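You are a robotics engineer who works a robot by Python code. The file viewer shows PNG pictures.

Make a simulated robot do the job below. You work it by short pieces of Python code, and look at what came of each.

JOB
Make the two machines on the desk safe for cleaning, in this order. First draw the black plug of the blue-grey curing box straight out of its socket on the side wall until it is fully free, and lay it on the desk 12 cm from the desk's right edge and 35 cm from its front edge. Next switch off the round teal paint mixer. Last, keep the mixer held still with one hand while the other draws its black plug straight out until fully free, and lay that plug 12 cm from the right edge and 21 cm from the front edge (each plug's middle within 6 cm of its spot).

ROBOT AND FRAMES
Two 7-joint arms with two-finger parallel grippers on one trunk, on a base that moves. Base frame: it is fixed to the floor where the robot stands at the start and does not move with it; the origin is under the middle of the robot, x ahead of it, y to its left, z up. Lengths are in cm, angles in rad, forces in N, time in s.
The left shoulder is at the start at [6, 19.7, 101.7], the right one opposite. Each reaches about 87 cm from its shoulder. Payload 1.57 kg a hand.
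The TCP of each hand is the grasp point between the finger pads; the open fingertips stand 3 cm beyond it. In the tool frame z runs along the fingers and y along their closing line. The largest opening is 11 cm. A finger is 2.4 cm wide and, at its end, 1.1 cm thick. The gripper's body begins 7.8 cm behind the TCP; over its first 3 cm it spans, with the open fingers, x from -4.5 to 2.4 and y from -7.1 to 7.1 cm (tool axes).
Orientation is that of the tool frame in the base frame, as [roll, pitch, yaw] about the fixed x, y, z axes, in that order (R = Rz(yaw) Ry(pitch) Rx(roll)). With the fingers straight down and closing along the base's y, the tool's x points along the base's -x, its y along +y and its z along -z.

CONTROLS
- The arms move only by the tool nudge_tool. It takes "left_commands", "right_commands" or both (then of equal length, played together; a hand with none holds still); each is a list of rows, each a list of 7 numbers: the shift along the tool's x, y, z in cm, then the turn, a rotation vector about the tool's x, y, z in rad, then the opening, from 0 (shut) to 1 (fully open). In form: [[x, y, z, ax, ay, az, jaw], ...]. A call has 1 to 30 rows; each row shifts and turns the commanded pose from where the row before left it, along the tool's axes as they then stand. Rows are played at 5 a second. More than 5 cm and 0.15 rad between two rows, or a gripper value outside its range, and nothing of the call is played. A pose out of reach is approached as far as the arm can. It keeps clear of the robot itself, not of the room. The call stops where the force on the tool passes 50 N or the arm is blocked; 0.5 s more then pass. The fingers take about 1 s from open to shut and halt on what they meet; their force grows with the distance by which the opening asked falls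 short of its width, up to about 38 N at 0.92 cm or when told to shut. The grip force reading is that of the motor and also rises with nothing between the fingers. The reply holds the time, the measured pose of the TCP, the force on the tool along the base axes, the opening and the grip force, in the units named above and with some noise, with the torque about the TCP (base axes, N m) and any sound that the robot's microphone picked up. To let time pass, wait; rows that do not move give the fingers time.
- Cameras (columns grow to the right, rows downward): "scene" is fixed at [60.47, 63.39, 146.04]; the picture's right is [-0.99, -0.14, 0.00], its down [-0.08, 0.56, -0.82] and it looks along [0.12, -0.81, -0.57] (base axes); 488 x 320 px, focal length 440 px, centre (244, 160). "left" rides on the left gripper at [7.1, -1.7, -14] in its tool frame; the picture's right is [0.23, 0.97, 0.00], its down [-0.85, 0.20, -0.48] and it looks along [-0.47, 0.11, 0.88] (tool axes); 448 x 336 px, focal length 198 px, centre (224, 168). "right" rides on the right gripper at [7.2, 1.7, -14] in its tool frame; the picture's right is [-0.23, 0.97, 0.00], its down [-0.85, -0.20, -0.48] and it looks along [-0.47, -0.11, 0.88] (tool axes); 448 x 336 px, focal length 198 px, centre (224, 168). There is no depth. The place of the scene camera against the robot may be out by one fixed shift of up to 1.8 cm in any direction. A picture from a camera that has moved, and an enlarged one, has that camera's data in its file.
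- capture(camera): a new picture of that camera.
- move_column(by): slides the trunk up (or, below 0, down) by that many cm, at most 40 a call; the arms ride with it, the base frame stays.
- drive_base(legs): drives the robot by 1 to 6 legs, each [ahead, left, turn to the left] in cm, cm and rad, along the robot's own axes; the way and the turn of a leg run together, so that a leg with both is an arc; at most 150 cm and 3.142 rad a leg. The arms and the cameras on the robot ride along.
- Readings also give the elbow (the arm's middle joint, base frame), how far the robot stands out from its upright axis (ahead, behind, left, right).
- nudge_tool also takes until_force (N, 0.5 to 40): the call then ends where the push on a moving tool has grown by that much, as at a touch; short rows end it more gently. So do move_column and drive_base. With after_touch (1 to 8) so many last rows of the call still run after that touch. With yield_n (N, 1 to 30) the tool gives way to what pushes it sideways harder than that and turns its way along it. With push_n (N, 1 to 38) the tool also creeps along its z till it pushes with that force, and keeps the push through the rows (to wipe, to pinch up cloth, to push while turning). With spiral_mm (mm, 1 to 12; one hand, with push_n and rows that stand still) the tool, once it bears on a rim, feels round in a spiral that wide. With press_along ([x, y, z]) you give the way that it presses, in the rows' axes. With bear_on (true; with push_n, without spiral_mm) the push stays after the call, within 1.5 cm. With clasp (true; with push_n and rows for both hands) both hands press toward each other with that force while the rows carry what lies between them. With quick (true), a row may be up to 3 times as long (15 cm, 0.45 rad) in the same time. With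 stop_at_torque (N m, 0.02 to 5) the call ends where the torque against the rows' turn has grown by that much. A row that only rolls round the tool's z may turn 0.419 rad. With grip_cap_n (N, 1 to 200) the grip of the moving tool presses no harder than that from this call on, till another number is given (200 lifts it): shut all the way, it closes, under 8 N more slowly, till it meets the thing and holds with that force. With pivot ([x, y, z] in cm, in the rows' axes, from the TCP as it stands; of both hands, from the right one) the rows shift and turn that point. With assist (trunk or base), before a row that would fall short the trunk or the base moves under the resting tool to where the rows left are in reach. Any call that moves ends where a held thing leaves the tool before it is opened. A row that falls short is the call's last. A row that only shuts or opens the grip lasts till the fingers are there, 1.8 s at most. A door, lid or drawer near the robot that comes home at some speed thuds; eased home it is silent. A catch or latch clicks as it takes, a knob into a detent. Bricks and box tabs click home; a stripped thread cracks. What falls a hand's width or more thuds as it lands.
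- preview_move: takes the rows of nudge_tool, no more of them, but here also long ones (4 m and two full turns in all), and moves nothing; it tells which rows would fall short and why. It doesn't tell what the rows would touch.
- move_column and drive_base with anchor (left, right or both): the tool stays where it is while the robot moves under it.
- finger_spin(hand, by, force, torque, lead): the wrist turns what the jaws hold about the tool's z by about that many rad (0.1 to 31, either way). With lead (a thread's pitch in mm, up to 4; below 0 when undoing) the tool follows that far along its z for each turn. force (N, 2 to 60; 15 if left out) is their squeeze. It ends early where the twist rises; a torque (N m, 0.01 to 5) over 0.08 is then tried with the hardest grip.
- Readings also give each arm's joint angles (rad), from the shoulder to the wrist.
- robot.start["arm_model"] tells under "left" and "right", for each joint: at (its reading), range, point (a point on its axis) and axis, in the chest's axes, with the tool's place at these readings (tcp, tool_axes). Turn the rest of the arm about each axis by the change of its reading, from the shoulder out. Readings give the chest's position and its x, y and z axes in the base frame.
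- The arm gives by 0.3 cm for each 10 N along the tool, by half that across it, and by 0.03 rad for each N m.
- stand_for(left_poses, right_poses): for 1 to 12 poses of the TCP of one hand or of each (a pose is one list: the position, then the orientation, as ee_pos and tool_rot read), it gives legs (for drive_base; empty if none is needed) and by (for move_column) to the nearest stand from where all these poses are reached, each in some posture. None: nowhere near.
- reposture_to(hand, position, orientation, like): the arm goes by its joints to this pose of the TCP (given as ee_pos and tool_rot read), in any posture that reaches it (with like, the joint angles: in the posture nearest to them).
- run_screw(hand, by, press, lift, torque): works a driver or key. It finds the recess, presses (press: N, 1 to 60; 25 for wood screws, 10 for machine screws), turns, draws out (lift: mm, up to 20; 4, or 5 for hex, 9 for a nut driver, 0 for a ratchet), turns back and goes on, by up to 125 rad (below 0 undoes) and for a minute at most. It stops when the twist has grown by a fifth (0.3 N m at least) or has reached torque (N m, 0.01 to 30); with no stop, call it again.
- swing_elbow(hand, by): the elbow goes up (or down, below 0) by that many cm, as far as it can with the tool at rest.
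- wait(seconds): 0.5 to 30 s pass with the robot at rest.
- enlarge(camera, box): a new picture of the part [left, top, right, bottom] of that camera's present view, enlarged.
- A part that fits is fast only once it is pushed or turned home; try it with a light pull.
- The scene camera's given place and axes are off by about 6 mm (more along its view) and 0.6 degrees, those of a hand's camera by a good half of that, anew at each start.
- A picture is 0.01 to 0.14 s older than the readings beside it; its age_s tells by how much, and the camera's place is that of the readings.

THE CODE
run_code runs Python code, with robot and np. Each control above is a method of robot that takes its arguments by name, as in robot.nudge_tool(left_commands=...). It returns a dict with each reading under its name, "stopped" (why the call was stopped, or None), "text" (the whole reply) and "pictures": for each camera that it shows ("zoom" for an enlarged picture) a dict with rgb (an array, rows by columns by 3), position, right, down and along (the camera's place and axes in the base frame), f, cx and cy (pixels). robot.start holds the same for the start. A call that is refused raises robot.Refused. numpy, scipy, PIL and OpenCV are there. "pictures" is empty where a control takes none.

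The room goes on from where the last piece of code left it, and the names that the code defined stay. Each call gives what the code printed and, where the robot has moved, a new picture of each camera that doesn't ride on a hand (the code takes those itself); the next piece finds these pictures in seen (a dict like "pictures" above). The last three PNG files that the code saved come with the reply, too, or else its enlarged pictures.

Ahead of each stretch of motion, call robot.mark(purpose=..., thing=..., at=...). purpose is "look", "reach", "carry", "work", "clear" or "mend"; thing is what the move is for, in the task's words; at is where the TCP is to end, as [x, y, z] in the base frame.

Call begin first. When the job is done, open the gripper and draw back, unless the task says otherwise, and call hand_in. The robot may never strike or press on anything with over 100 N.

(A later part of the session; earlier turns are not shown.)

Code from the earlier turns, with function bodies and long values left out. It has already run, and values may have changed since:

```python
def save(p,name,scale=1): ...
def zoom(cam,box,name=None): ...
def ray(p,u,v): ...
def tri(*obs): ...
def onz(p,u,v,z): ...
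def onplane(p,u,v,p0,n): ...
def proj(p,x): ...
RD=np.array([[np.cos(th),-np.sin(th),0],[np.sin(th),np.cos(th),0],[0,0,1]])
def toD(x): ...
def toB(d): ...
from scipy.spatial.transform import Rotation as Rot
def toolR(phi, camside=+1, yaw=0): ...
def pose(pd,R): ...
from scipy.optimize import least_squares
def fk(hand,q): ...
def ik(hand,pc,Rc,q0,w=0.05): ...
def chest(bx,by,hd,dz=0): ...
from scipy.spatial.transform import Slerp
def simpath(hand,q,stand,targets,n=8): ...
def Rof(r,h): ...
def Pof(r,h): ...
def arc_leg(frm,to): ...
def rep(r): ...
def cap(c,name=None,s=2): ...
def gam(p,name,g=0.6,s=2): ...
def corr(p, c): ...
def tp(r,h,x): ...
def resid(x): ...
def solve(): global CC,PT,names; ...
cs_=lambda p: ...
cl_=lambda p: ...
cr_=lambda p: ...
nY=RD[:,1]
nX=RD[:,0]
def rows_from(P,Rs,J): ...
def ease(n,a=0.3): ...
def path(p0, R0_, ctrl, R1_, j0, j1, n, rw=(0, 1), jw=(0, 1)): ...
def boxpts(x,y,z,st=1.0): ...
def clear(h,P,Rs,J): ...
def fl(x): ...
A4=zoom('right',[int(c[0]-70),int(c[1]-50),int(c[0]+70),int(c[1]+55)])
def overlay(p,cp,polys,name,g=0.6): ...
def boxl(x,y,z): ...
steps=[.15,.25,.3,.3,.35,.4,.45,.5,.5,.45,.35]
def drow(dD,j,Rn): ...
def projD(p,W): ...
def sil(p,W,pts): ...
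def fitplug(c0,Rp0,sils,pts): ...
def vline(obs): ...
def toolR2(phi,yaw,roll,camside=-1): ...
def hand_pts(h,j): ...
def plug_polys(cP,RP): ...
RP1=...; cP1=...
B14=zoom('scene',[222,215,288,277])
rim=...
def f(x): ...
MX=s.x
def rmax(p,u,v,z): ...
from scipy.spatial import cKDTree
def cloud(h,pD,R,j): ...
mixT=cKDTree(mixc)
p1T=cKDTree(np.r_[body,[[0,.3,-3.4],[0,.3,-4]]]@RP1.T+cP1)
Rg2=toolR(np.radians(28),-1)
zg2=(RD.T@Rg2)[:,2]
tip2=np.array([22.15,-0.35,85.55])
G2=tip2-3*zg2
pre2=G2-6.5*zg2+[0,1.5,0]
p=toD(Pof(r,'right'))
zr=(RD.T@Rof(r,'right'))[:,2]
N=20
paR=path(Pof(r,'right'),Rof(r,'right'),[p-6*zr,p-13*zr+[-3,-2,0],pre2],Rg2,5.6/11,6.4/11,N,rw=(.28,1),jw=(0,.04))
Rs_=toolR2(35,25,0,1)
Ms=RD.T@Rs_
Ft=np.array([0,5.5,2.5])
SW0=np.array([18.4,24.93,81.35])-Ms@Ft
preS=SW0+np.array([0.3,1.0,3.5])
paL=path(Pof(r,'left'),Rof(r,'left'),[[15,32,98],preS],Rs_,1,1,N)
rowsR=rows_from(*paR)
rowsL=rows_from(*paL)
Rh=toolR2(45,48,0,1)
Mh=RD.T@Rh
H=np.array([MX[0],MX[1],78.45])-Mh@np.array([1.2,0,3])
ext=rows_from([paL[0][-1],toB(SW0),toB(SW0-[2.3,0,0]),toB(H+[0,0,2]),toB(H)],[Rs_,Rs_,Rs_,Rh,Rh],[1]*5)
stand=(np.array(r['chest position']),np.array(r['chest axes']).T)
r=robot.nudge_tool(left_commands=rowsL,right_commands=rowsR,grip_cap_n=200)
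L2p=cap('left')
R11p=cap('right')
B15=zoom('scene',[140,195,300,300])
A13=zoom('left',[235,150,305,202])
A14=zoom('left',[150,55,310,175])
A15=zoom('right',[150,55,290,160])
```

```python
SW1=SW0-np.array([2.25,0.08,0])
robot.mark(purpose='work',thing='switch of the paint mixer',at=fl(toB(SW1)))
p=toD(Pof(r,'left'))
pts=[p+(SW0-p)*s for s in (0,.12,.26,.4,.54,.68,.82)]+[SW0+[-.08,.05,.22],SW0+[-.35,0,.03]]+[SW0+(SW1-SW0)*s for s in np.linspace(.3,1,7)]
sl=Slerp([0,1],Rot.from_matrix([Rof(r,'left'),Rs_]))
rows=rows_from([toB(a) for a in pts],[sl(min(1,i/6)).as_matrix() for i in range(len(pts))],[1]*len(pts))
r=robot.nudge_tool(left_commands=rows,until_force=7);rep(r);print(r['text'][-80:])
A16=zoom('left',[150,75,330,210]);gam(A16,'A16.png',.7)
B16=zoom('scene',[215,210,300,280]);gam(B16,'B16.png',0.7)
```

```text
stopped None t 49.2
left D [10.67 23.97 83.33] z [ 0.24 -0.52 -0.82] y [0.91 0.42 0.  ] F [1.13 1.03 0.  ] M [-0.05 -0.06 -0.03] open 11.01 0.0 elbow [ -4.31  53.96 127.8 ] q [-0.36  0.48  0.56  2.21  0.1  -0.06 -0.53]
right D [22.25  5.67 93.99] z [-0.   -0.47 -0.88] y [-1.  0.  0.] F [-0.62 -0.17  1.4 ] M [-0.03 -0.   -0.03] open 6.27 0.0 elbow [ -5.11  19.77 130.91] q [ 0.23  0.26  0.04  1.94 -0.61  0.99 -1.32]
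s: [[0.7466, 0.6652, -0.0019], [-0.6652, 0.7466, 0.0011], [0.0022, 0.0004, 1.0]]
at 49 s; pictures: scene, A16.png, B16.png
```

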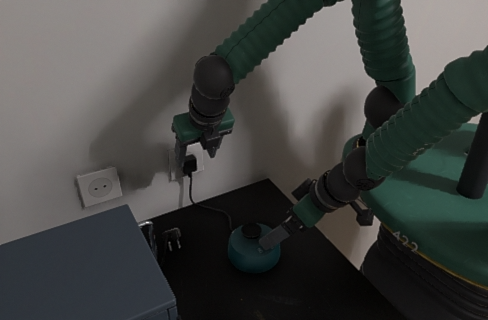

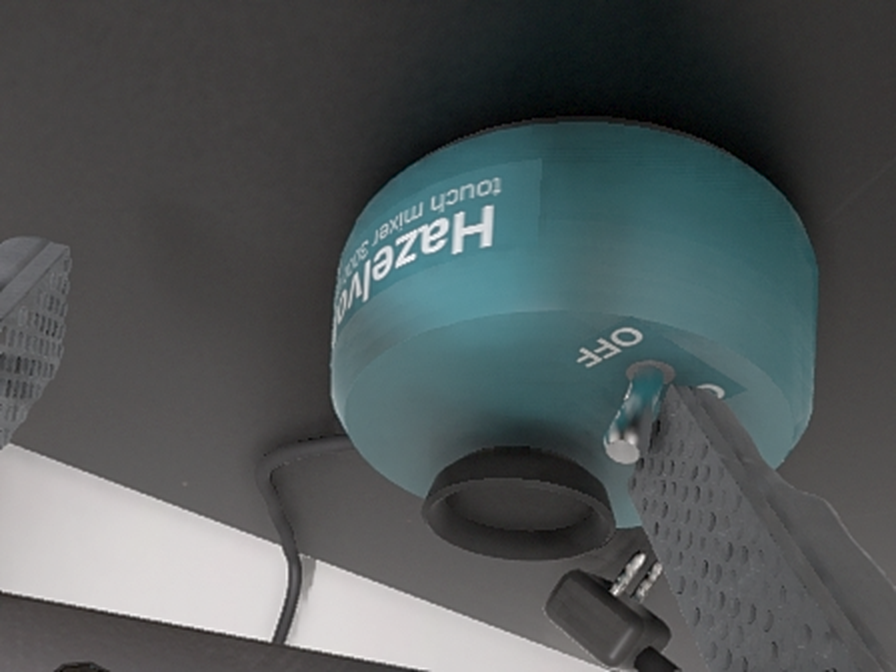

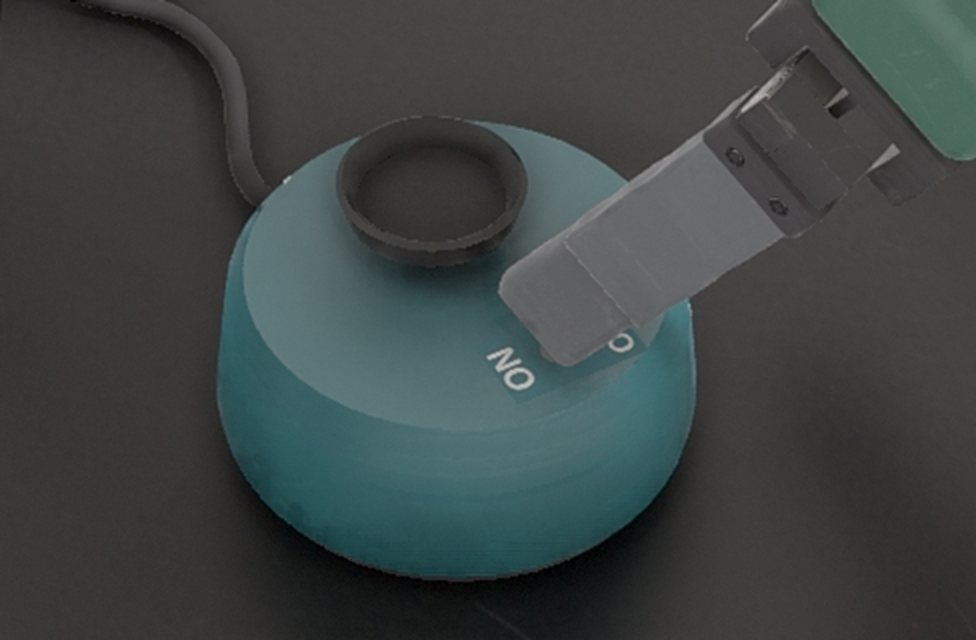

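```python
print(r['text'])
b_=toD(onz(cl_(A16),650/2,372/2,79.45));t_=toD(onplane(cl_(A16),621/2,452/2,toB([0,b_[1],0]),nY));print(b_,t_,np.degrees(np.arctan2(t_[0]-b_[0],t_[2]-b_[2])))
b0=toD(onz(cl_(A14),597/2,333/2,79.45));t0=toD(onplane(cl_(A14),620/2,440/2,toB([0,b0[1],0]),nY));print(b0,t0,np.degrees(np.arctan2(t0[0]-b0[0],t0[2]-b0[2])))
print('tip in tool',Rof(r,'left').T@(toB(t_)-Pof(r,'left')))
A17=zoom('left',[250,135,310,180]);gam(A17,'A17.png',.7)
```

```text
clock: 49.2
left_ee_pos: [61.21, -4.17, 83.33]
left_tool_rot: [3.141, 0.612, 2.638]
left_ft_force: [0.3, 1.5, 0.0]
left_moment: [0.0, -0.08, -0.03]
left_opening: 11.01
left_grip_force: 0.0
left_joint angles: [-0.361, 0.48, 0.562, 2.215, 0.099, -0.058, -0.534]
left_elbow: [31.38, 11.13, 127.8]
right_ee_pos: [81.38, -12.06, 93.99]
right_tool_rot: [3.141, -0.485, -0.937]
right_ft_force: [-0.4, -0.5, 1.4]
right_moment: [-0.02, -0.02, -0.03]
right_opening: 6.27
right_grip_force: 0.0
right_joint angles: [0.229, 0.257, 0.038, 1.937, -0.606, 0.986, -1.318]
right_elbow: [50.98, -16.89, 130.91]
left joints allow a turn about the tool's z of: [0.873, -5.236]
trunk travel left (down, up): [-51.2, 47.8]
robot x, y, heading: [23.67, -11.9, 0.726]
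stands out: [49.2, 32.2, 30.9, 41.5]
chest position: [23.93, -11.76, 101.64]
chest axes: [[0.7466, 0.6652, -0.0019], [-0.6652, 0.7466, 0.0011], [0.0022, 0.0004, 1.0]]
[16.61 24.59 79.45] [15.8  24.59 81.62] -20.338346862430893
[16.41 24.82 79.45] [17.16 24.82 81.52] 20.001489661918843
tip in tool [-0.32  4.92  2.32]
at 49 s; pictures: A17.png
```

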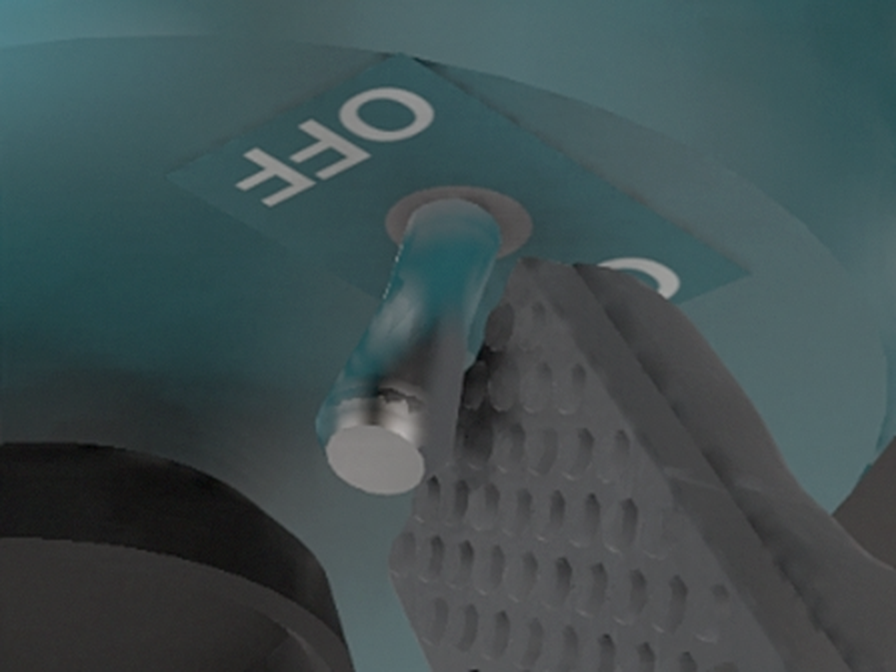

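```python
def rimfit(obs,z=79.45):
    s=least_squares(lambda x:[np.linalg.norm(toD(onz(p,u/2,v/2,z))[:2]-x[:2])-x[2] for p,q in obs for u,v in q],[17,21.7,4.95]);return s.x,np.abs(s.fun).max()
print(rimfit([rim[2]]),rimfit([(cs_(B16),[(243,265),(300,370),(470,430),(600,168),(330,146)])]))
print(rimfit([(cl_(A14),[(286,385),(360,285),(500,255),(680,312),(756,420),(670,528),(580,551)])]))
print(toD(onz(cs_(B14),549/2,377/2,79.45)),toD(onz(cs_(B16),519/2,379/2,79.45)))
Rh=toolR2(43,48,0,1);Mh=RD.T@Rh;H=np.array([MX[0],MX[1],78.45])-Mh@np.array([1.0,0,3]);preH=H+[0,0,2.0]
p=toD(Pof(r,'left'))
pa=path(Pof(r,'left'),Rof(r,'left'),[p+[2.5,0,.9],preH],Rh,1,1,9,rw=(.1,1))
print([round(mixT.query(cloud('left',toD(a),b,1))[0].min(),1) for a,b,_ in zip(*pa)])
print([toD(a+b@Ft) for a,b,_ in zip(*pa)])
robot.mark(purpose='reach',thing='paint mixer',at=fl(toB(H)))
r=robot.nudge_tool(left_commands=rows_from(*pa));rep(r)
A18=zoom('left',[130,60,320,202]);gam(A18,'A18.png',.7)
B17=zoom('scene',[215,205,300,280]);gam(B17,'B17.png',0.7)
```

```text
(array([16.86, 21.63,  4.97]), np.float64(0.07966203643730285)) (array([17.06, 21.56,  4.84]), np.float64(0.13698352243983702))
(array([17.25, 21.42,  4.92]), np.float64(0.09704247620089657))
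[17.47 25.28 79.45] [17.46 25.27 79.45]
[np.float64(0.5), np.float64(0.7), np.float64(1.0), np.float64(1.2), np.float64(1.4), np.float64(1.4), np.float64(1.3), np.float64(1.2), np.float64(1.2), np.float64(1.1)]
[array([16.26, 24.98, 81.29]), array([16.46, 24.97, 81.35]), array([16.92, 25.02, 81.51]), array([17.62, 25.27, 81.71]), array([18.31, 25.44, 81.84]), array([19.  , 25.55, 81.87]), array([19.67, 25.59, 81.82]), array([20.34, 25.56, 81.69]), array([20.76, 25.51, 81.56]), array([20.94, 25.47, 81.5 ])]
stopped None t 52.1
left D [15.93 22.5  83.32] z [ 0.5  -0.46 -0.73] y [ 0.67  0.74 -0.  ] F [-0.28 -0.04  0.4 ] M [ 0.03  0.02 -0.05] open 11.01 0.1 elbow [ -1.91  51.82 125.87] q [-0.42  0.59  0.6   2.16  0.78 -0.44 -0.88]
right D [22.23  5.66 94.  ] z [-0.   -0.47 -0.88] y [-1.  0.  0.] F [-1.05 -0.59  0.5 ] M [0.04 0.01 0.03] open 6.27 0.1 elbow [ -5.11  19.77 130.91] q [ 0.23  0.26  0.04  1.94 -0.61  0.99 -1.32]
at 52 s; pictures: scene, A18.png, B17.png
```

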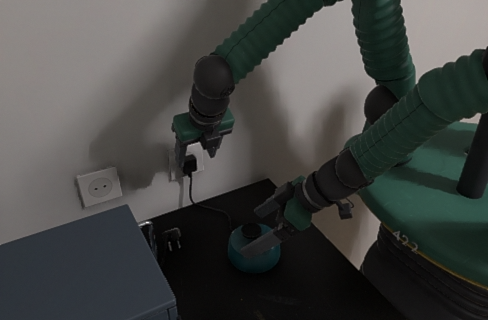

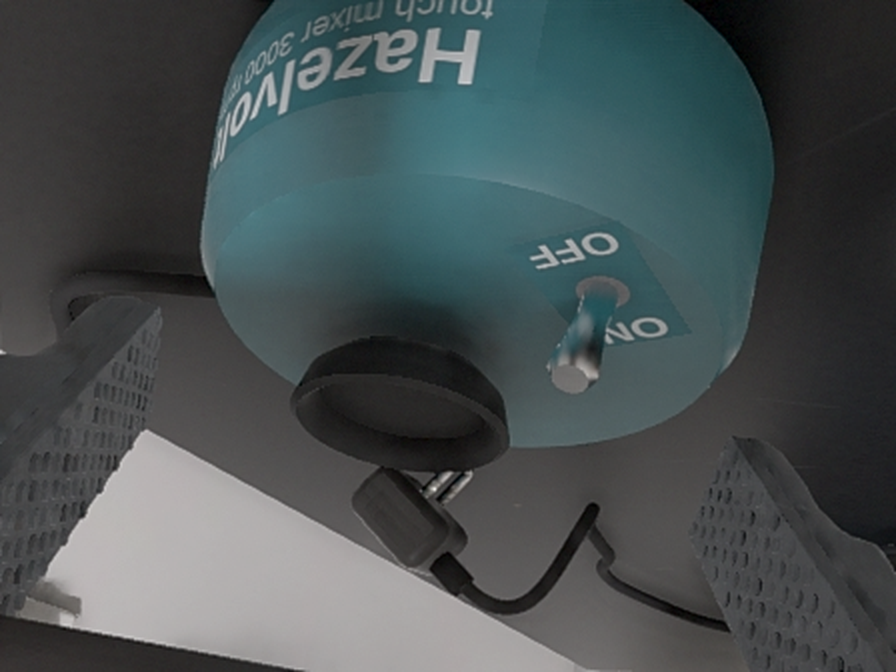

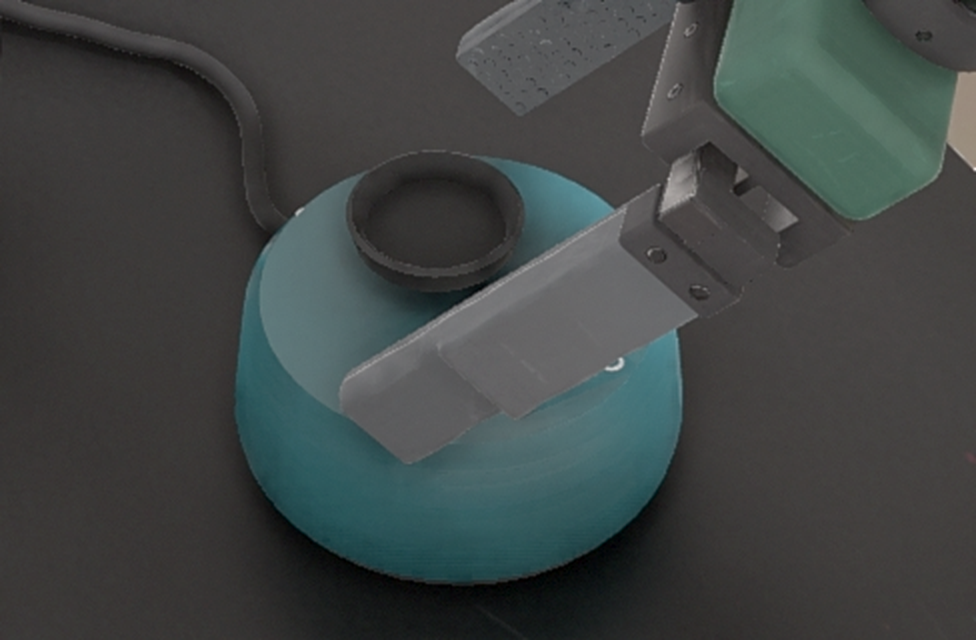

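```python
m,e=rimfit([(cl_(A18),[(216,275),(290,195),(410,174),(560,200),(680,270),(722,345),(680,410),(540,446),(260,357)])]);print(m,e)
Mn=RD.T@Rof(r,'left')
fk_=[toD(tp(r,'left',[1.15,y,3])) for y in(-5.5,5.5)]
fo=[toD(onz(cl_(A18),u/2,v/2,k[2])) for (u,v),k in zip([(161,306),(733,436)],fk_)]
print(fk_,fo)
mid=(fo[0]+fo[1])/2;off=np.r_[m[:2]-mid[:2],0];print('offset',off,'along y',off@Mn[:,1])
print('scene: finger',toD(onz(cs_(B17),520/2,116/2,fk_[0][2])),'rim',rimfit([(cs_(B17),[(260,300),(300,378),(275,240),(340,182),(500,158),(600,197)])]))
b_=toD(onz(cl_(A18),602/2,292/2,79.45));t_=toD(onplane(cl_(A18),569/2,378/2,toB([0,b_[1],0]),nY));print(b_,t_,np.degrees(np.arctan2(t_[0]-b_[0],t_[2]-b_[2])))
print('plug2 top',[toD(onz(cr_(A15),u/2,v/2,88.1)) for u,v in [(326,308),(522,258),(553,390),(343,437)]])
print('plate2',[toD(onz(cr_(A15),u/2,v/2,z)) for u,v,z in [(275,410,82.65),(653,318,82.65),(129,288,90.8),(678,152,90.8)]])
print('plate1',[toD(onz(cr_(A4),u/2,v/2,z)) for u,v,z in [(280,404,82.65),(659,314,82.65),(132,262,90.8),(674,128,90.8)]])
```

```text
[17.3  21.48  4.87] 0.05920302533016919
[array([13.13, 17.62, 80.34]), array([20.52, 25.76, 80.34])] [array([13.16, 17.58, 80.34]), array([20.77, 25.82, 80.34])]
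offset [ 0.33 -0.22  0.  ] along y 0.061359568914837646
scene: finger [13.01 17.65 80.34] rim (array([16.98, 21.53,  4.86]), np.float64(0.03327566810272575))
[16.53 24.76 79.45] [15.74 24.76 81.53] -20.64056259604184
plug2 top [array([24.  , -1.54, 88.1 ]), array([20.59, -1.59, 88.1 ]), array([20.52,  0.68, 88.1 ]), array([24.15,  0.66, 88.1 ])]
plate2 [array([26.37, -1.57, 82.65]), array([18.16, -1.65, 82.65]), array([26.46, -1.59, 90.8 ]), array([18.11, -1.6 , 90.8 ])]
plate1 [array([46.41, -1.54, 82.65]), array([38.14, -1.59, 82.65]), array([46.44, -1.5 , 90.8 ]), array([38.11, -1.49, 90.8 ])]
at 52 s; pictures: none, as the robot has not moved
```

```python
Rn=Rof(r,'left');dd=np.array([.25,-.18,0])
robot.mark(purpose='reach',thing='paint mixer',at=fl(toB(toD(Pof(r,'left'))+dd-[0,0,2])))
rows=[drow(dd/2-[0,0,.3],1,Rn)]*2+[drow([0,0,-.3],1,Rn)]*4+[drow([0,0,-.2],1,Rn)]
r=robot.nudge_tool(left_commands=rows,until_force=3);rep(r)
zc_=toD(tp(r,'left',[1.15,0,3]))[2];print('corner z',zc_)
if zc_<79.0:
    r=robot.nudge_tool(left_commands=[[0,0,0,0,0,0,9.5/11]],grip_cap_n=15);rep(r)
A19=zoom('left',[130,70,320,212]);gam(A19,'A19.png',.7)
B18=zoom('scene',[215,205,300,280]);gam(B18,'B18.png',0.7)
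```

```text
stopped None t 53.9
left D [16.37 22.2  81.49] z [ 0.5  -0.46 -0.73] y [ 0.67  0.74 -0.  ] F [0.16 0.38 0.1 ] M [-0.02  0.01 -0.02] open 11.01 0.1 elbow [ -0.04  51.38 124.4 ] q [-0.42  0.67  0.6   2.15  0.72 -0.48 -0.85]
right D [22.23  5.66 93.99] z [-0.   -0.47 -0.88] y [-1.  0.  0.] F [-0.1 -0.3  0.2] M [0.01 0.02 0.01] open 6.27 0.1 elbow [ -5.11  19.77 130.91] q [ 0.23  0.26  0.04  1.94 -0.61  0.99 -1.32]
corner z 78.5110492048474
stopped None t 54.4
left D [16.37 22.26 81.52] z [ 0.5  -0.46 -0.73] y [ 0.67  0.74 -0.  ] F [0.73 2.69 1.7 ] M [-0.01  0.01  0.  ] open 10.58 13.3 elbow [ -0.54  51.21 124.39] q [-0.42  0.67  0.6   2.14  0.73 -0.48 -0.86]
right D [22.14  5.7  94.03] z [-0.   -0.47 -0.88] y [-1.  0.  0.] F [-0.52 -0.37  0.  ] M [-0.01  0.01 -0.01] open 6.27 0.1 elbow [ -5.11  19.77 130.91] q [ 0.23  0.26  0.04  1.94 -0.61  0.99 -1.32]
at 54 s; pictures: scene, A19.png, B18.png
```

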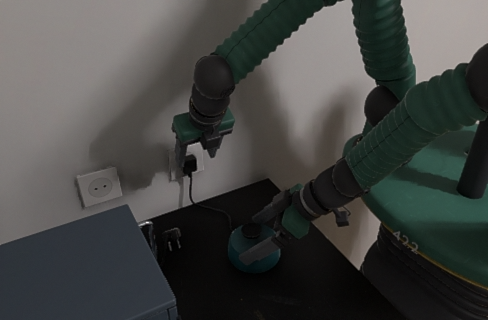

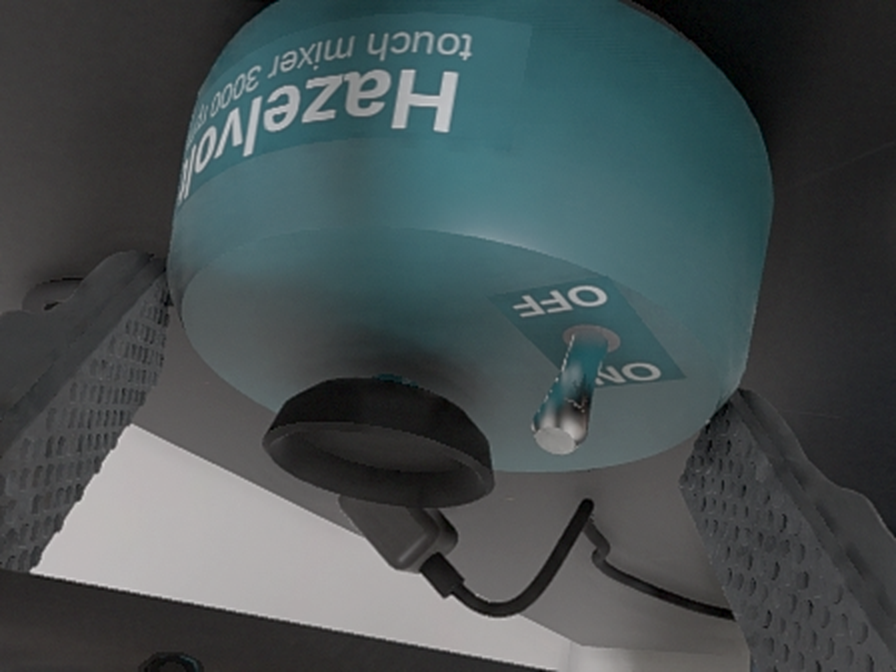

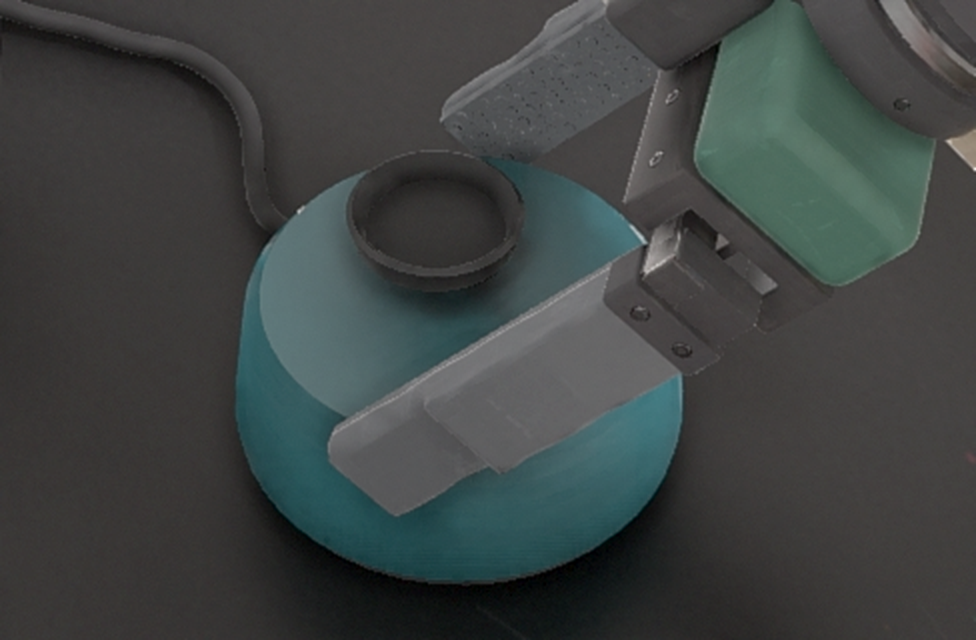

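```python
G2=np.array([22.29,1.3,88.15])
robot.mark(purpose='reach',thing='black plug of the paint mixer',at=fl(toB(G2)))
pa=path(Pof(r,'right'),Rof(r,'right'),[G2],Rg2,6.3/11,0.48,10)
r=robot.nudge_tool(right_commands=rows_from(*pa),until_force=6);rep(r)
if not r['stopped'] and np.linalg.norm(toD(Pof(r,'right'))-G2)<0.35:
    r=robot.nudge_tool(right_commands=[[0,0,0,0,0,0,0]]);rep(r)
A20=zoom('right',[150,85,300,197]);gam(A20,'A20.png',0.7)
B19=zoom('scene',[145,120,245,205]);gam(B19,'B19.png')
```

```text
stopped None t 58.1
left D [16.06 22.24 81.39] z [ 0.51 -0.46 -0.73] y [ 0.67  0.74 -0.  ] F [0.37 1.34 3.  ] M [-0.18  0.18 -0.07] open 10.56 12.9 elbow [ -0.46  51.33 124.57] q [-0.42  0.66  0.6   2.15  0.73 -0.48 -0.86]
right D [22.25  1.18 88.  ] z [ 0.   -0.47 -0.88] y [-1.    0.   -0.01] F [-0.06 -0.08  0.5 ] M [-0.    0.05  0.02] open 5.37 0.0 elbow [ -1.59  18.09 129.5 ] q [ 0.29  0.38 -0.03  1.98 -0.69  0.79 -1.28]
stopped None t 59.0
left D [16.05 22.25 81.39] z [ 0.51 -0.46 -0.73] y [0.67 0.74 0.  ] F [0.81 1.27 1.7 ] M [-0.17  0.15 -0.19] open 10.56 12.8 elbow [ -0.6   51.38 124.37] q [-0.42  0.66  0.6   2.15  0.73 -0.48 -0.85]
right D [22.25  1.17 88.1 ] z [-0.   -0.47 -0.88] y [-1.  0.  0.] F [-1.93  1.42 -0.5 ] M [ 0.03 -0.04  0.03] open 3.52 37.7 elbow [ -1.75  18.02 129.18] q [ 0.29  0.39 -0.02  1.97 -0.68  0.79 -1.29]
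at 59 s; pictures: scene, A20.png, B19.png
```

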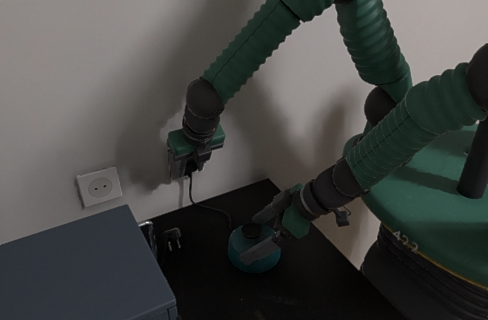

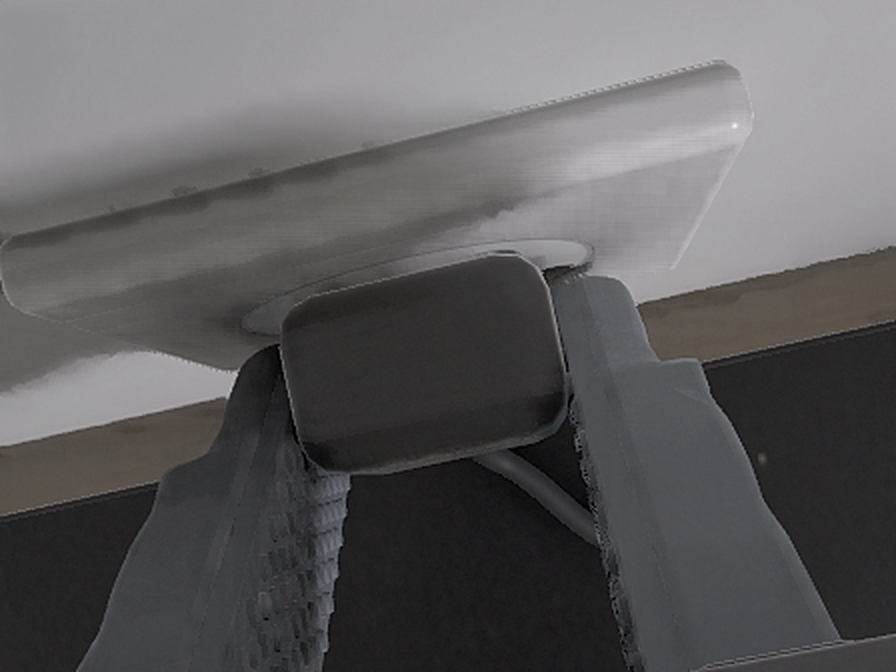

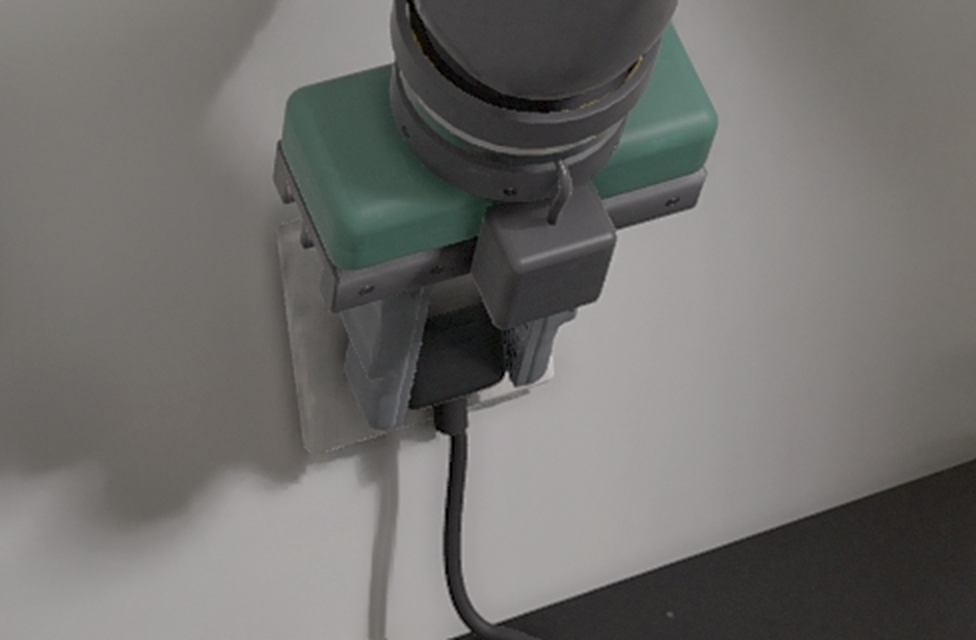

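```python
r_g2=r
p=toD(Pof(r,'right'));Rn=Rof(r,'right')
pc2=Rn.T@(toB([22.29,-0.44,86.7])-Pof(r,'right'));RPt2=Rn.T@RD;print(pc2)
robot.mark(purpose='work',thing='black plug of the paint mixer',at=fl(toB(p+[0,4,0])))
r=robot.nudge_tool(right_commands=[drow([0,s,0],0,Rn) for s in steps]);rep(r);print(r['text'][-40:])
R12p=cap('right');gam(R12p,'R12.png',0.6)
L3p=cap('left');gam(L3p,'L3.png',0.6)
B20=zoom('scene',[140,150,300,280]);gam(B20,'B20.png',0.5)
```

```text
[ 0.77 -0.04  1.99]
stopped None t 61.5
left D [16.03 22.22 81.38] z [ 0.5  -0.46 -0.73] y [ 0.67  0.74 -0.  ] F [-1.66 -0.4   1.  ] M [ 0.06 -0.01 -0.03] open 10.56 12.9 elbow [ -0.4   51.5  124.43] q [-0.42  0.66  0.6   2.15  0.72 -0.48 -0.85]
right D [22.38  5.   88.24] z [ 0.   -0.47 -0.88] y [-1.  0. -0.] F [-0.45 -0.78  0.8 ] M [-0.05 -0.01  0.  ] open 3.52 37.6 elbow [ -1.83  19.6  129.59] q [ 0.21  0.37  0.    2.   -0.69  0.84 -1.19]
0013], [0.0021, 0.0001, 1.0]]
heard: pop
at 62 s; pictures: scene, R12.png, L3.png, B20.png
```

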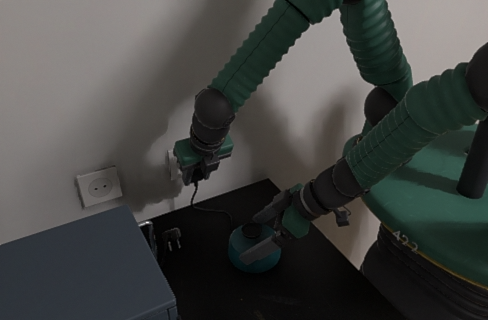

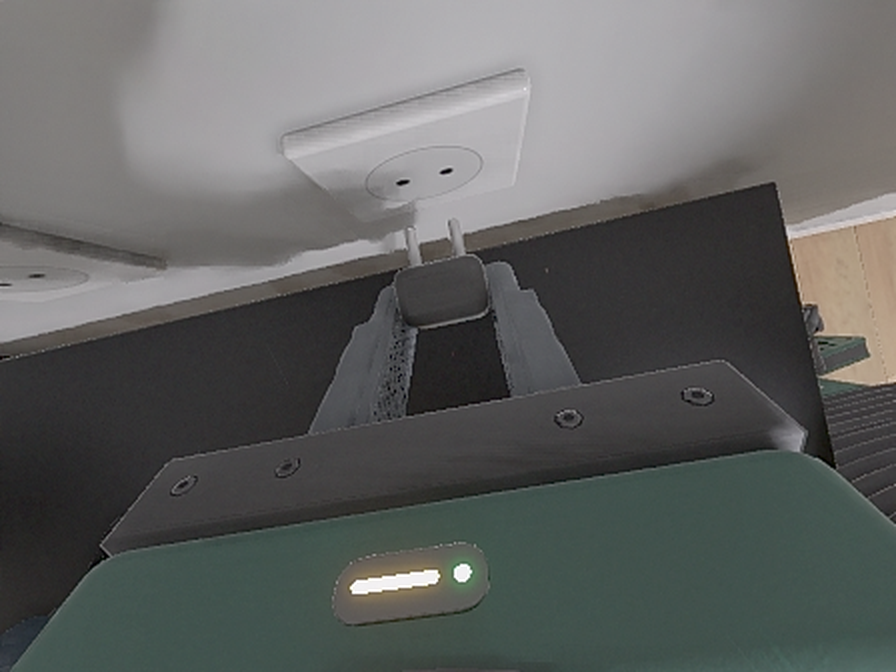

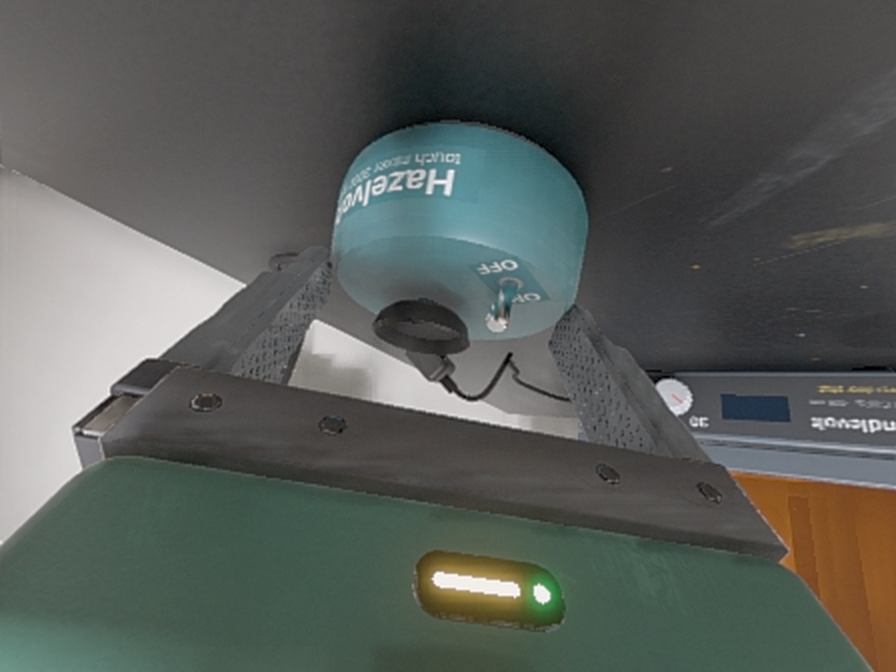

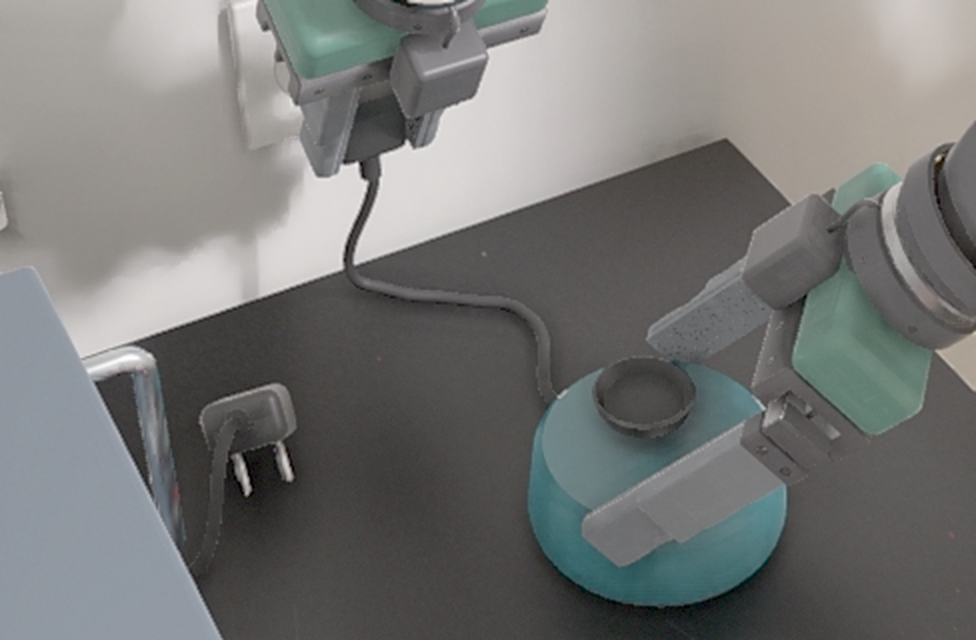

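```python
print('lead',[toD(onz(cs_(B20),u/2,v/2,z)) for u,v,z in [(350,268,76),(365,285,75.3),(420,295,75.2),(500,302,75.2),(540,330,75.2)]])
LT=cKDTree(cloud('left',toD(Pof(r,'left')),Rof(r,'left'),.96))
def chk(pa):
    o=np.array([[T.query(cloud('right',toD(a),b,max(j,.6)))[0].min() for T in (mixT,p1T,LT)] for a,b,j in zip(*pa)]).min(0)
    c_=clear('right',*pa);return 'mixer %.1f plug1 %.1f left %.1f'%tuple(o),{k:c_[k] for k in ('desk','handle','wall')}
for phi,yaw,c_ in [(42,-8,[21.8,10,80.6]),(42,-8,[21.8,12,77.2]),(36,-8,[21.8,12,77.1]),(30,-8,[21.8,12,77]),(36,0,[21.8,12,77.1]),(28,0,[21.8,12.3,77])]:
    Rr=toolR2(phi,yaw,0);G=np.array(c_)-(RD.T@Rr)@pc2;print(phi,yaw,G,chk(([toB(G)],[Rr],[.6])))
Rr=toolR2(42,-5,0);E=np.array([21.8,10,80.9])-(RD.T@Rr)@pc2;p=toD(Pof(r,'right'))
pa=path(Pof(r,'right'),Rof(r,'right'),[[22.1,10.8,86.3],E],Rr,0,0,10);print(E,chk(pa));rows=rows_from(*pa)
print(robot.preview_move(right_commands=rows)['text'])
```

```text
lead [array([22.88,  1.21, 76.  ]), array([22.45,  1.98, 75.3 ]), array([20.32,  3.84, 75.2 ]), array([17.09,  6.18, 75.2 ]), array([16.27,  8.91, 75.2 ])]
42 -8 [22.02 11.89 81.57] ('mixer 3.2 plug1 3.3 left 2.1', {'desk': (3.6, 'fing'), 'handle': (6.9, 'body'), 'wall': (10.9, 'fing')})
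42 -8 [22.02 13.89 78.17] ('mixer 0.4 plug1 3.2 left 1.6', {'desk': (0.2, 'fing'), 'handle': (6.9, 'body'), 'wall': (12.9, 'fing')})
36 -8 [22.01 13.78 78.26] ('mixer 0.2 plug1 3.2 left 2.6', {'desk': (0.2, 'fing'), 'handle': (7.0, 'body'), 'wall': (13.0, 'fing')})
30 -8 [21.99 13.65 78.34] ('mixer 0.4 plug1 3.2 left 2.6', {'desk': (0.2, 'fing'), 'handle': (7.2, 'body'), 'wall': (13.0, 'fing')})
36 0 [21.76 13.79 78.26] ('mixer 0.6 plug1 3.2 left 2.1', {'desk': (0.2, 'fing'), 'handle': (8.5, 'body'), 'wall': (13.6, 'fing')})
28 0 [21.76 13.91 78.4 ] ('mixer 0.7 plug1 3.3 left 2.1', {'desk': (0.3, 'fing'), 'handle': (8.5, 'body'), 'wall': (13.9, 'fing')})
[21.92 11.9  81.87] ('mixer 3.6 plug1 3.5 left 1.7', {'desk': (3.9, 'fing'), 'handle': (7.5, 'body'), 'wall': (5.0, 'fing')})
every row is in reach
at 62 s; pictures: scene
```

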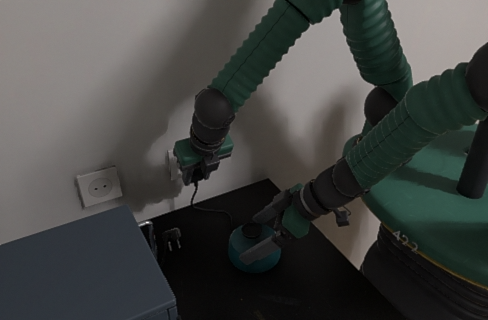

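```python
Rr=toolR2(38,-10,0);E=np.array([22.3,9.7,81.0])-(RD.T@Rr)@pc2
pa=path(Pof(r,'right'),Rof(r,'right'),[[22.5,10.6,86.3],E],Rr,0,0,10);print(E,chk(pa));rows=rows_from(*pa)
robot.mark(purpose='carry',thing='black plug of the paint mixer',at=fl(toB([22.6,13.1,78.5])))
r=robot.nudge_tool(right_commands=rows);rep(r)
R13p=cap('right');gam(R13p,'R13.png',0.6)
L4p=cap('left');gam(L4p,'L4.png',0.6)
B21=zoom('scene',[150,170,290,280]);gam(B21,'B21.png',0.45)
```

```text
[22.57 11.51 82.1 ] ('mixer 3.9 plug1 2.9 left 3.1', {'desk': (4.1, 'fing'), 'handle': (6.4, 'body'), 'wall': (5.0, 'fing')})
stopped None t 64.0
left D [16.04 22.43 81.41] z [ 0.5  -0.46 -0.73] y [ 0.67  0.74 -0.  ] F [-1.68  1.6   1.8 ] M [-0.19  0.24 -0.31] open 10.56 13.0 elbow [ -0.26  51.46 124.61] q [-0.42  0.66  0.6   2.15  0.73 -0.48 -0.86]
right D [22.5  11.58 81.98] z [-0.1  -0.61 -0.79] y [-0.99  0.17 -0.  ] F [0.1 0.3 1.1] M [-0.12 -0.04  0.08] open 3.52 37.7 elbow [  4.4   24.15 124.52] q [-0.06  0.63 -0.03  1.92 -0.77  0.98 -0.7 ]
at 64 s; pictures: scene, R13.png, L4.png, B21.png
```

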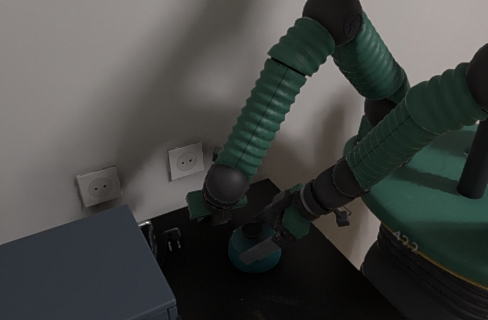

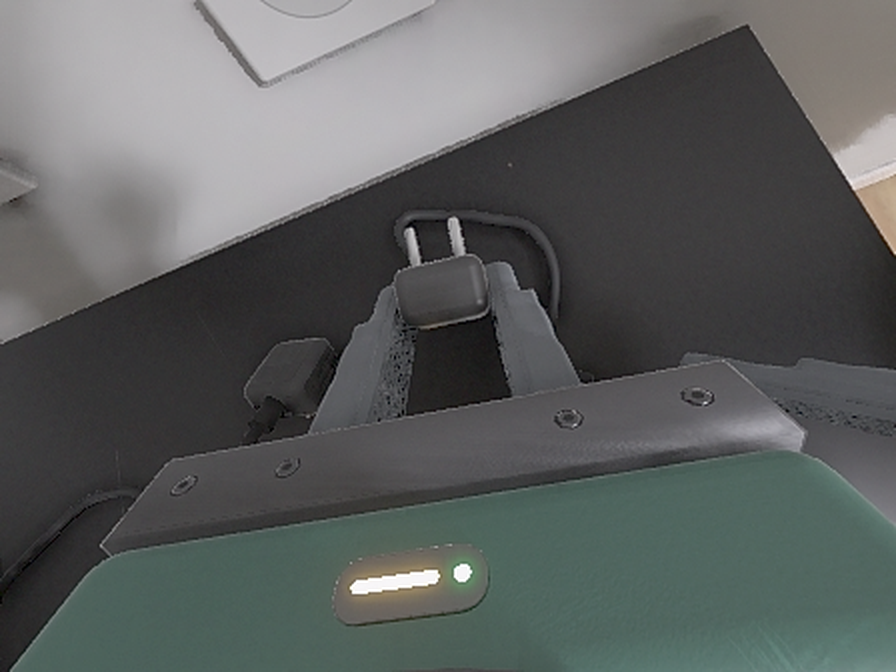

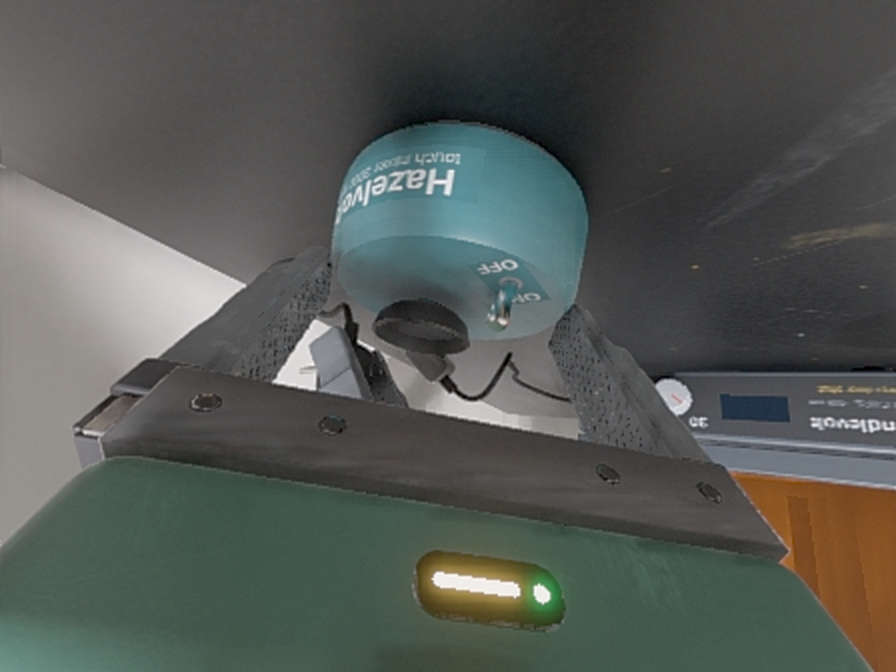

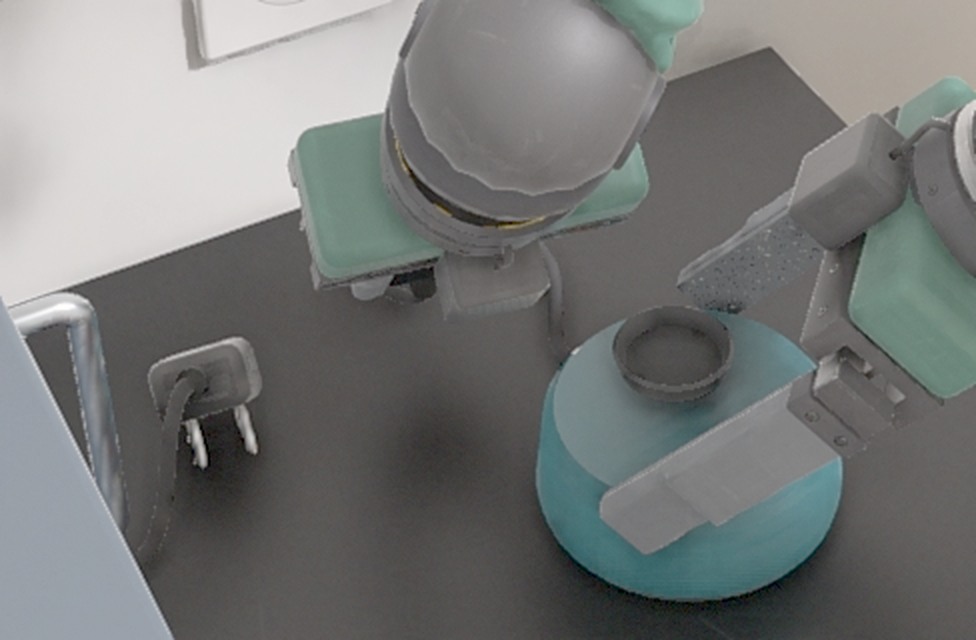

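```python
print('lead',[toD(onz(cr_(R13p),u/2,v/2,75.2)) for u,v in [(400,240),(407,217),(470,217),(530,228),(555,270),(555,320)]])
A21=zoom('left',[140,140,220,200]);gam(A21,'A21.png',.5)
print(toD(onplane(cl_(L4p),343/2,307/2,toB([23,0,0]),nX)),toD(onplane(cl_(L4p),351/2,322/2,toB([22.2,0,0]),nX)))
Rr2=toolR2(33,-8,0);E2=np.array([22.3,11.7,77.2])-(RD.T@Rr2)@pc2;p=toD(Pof(r,'right'))
pa=path(Pof(r,'right'),Rof(r,'right'),[[22.5,13.2,80.8],E2],Rr2,0,0,12);print(E2,chk(pa));rows=rows_from(*pa)
print('closed finger gap to mixer',mixT.query(cloud('right',E2,Rr2,.33))[0].min(),mixT.query(cloud('right',E2,Rr2,.5))[0].min())
```

```text
lead [array([23.8 ,  3.84, 75.2 ]), array([22.92,  2.62, 75.2 ]), array([19.42,  4.17, 75.2 ]), array([16.48,  6.2 , 75.2 ]), array([16.14,  9.07, 75.2 ]), array([17.23, 11.71, 75.2 ])]
[23.    7.01 75.6 ] [22.2   9.35 77.41]
[22.5  13.42 78.45] ('mixer 0.5 plug1 2.7 left 2.3', {'desk': (0.4, 'fing'), 'handle': (6.4, 'body'), 'wall': (11.1, 'fing')})
closed finger gap to mixer 1.0514425113612271 0.6425090355334399
at 64 s; pictures: A21.png
```

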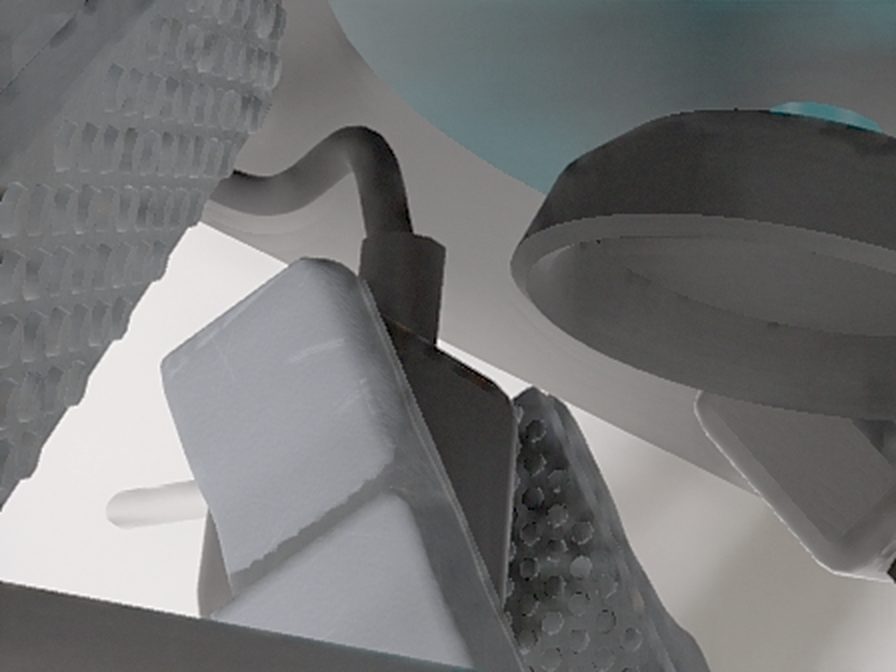

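```python
Rr2=toolR2(29,-5,0);E2=np.array([22.6,11.2,77.1])-(RD.T@Rr2)@pc2
pa=path(Pof(r,'right'),Rof(r,'right'),[[22.6,12.9,81.0],E2],Rr2,0,0,12);print(E2,chk(pa));rows=rows_from(*pa)
robot.mark(purpose='carry',thing='black plug of the paint mixer',at=fl(toB(E2)))
r=robot.nudge_tool(right_commands=rows,grip_cap_n=2.5,until_force=6);rep(r);print(r['text'][-60:])
R14p=cap('right');gam(R14p,'R14.png',0.6)
A22=zoom('left',[140,125,240,200]);gam(A22,'A22.png',.5)
B22=zoom('scene',[150,170,290,280]);gam(B22,'B22.png',0.45)
```

```text
[22.7  12.83 78.47] ('mixer 1.4 plug1 2.4 left 2.6', {'desk': (0.4, 'fing'), 'handle': (6.5, 'body'), 'wall': (11.1, 'fing')})
stopped None t 67.1
left D [16.02 22.45 81.41] z [ 0.5  -0.45 -0.74] y [0.67 0.74 0.  ] F [-1.27  2.67  1.4 ] M [0.12 0.01 0.04] open 10.56 12.7 elbow [ -0.26  51.46 124.61] q [-0.42  0.66  0.6   2.15  0.73 -0.48 -0.86]
right D [22.75 12.82 78.43] z [-0.05 -0.48 -0.87] y [-1.    0.09  0.  ] F [-0.   0.5  0.8] M [-0.08  0.04  0.  ] open 3.6 4.9 elbow [  4.69  22.66 124.66] q [ 0.02  0.64  0.02  1.97 -0.75  0.79 -0.79]
 -0.0017], [-0.6652, 0.7466, 0.0005], [0.0016, 0.0007, 1.0]]
at 67 s; pictures: scene, R14.png, A22.png, B22.png
```

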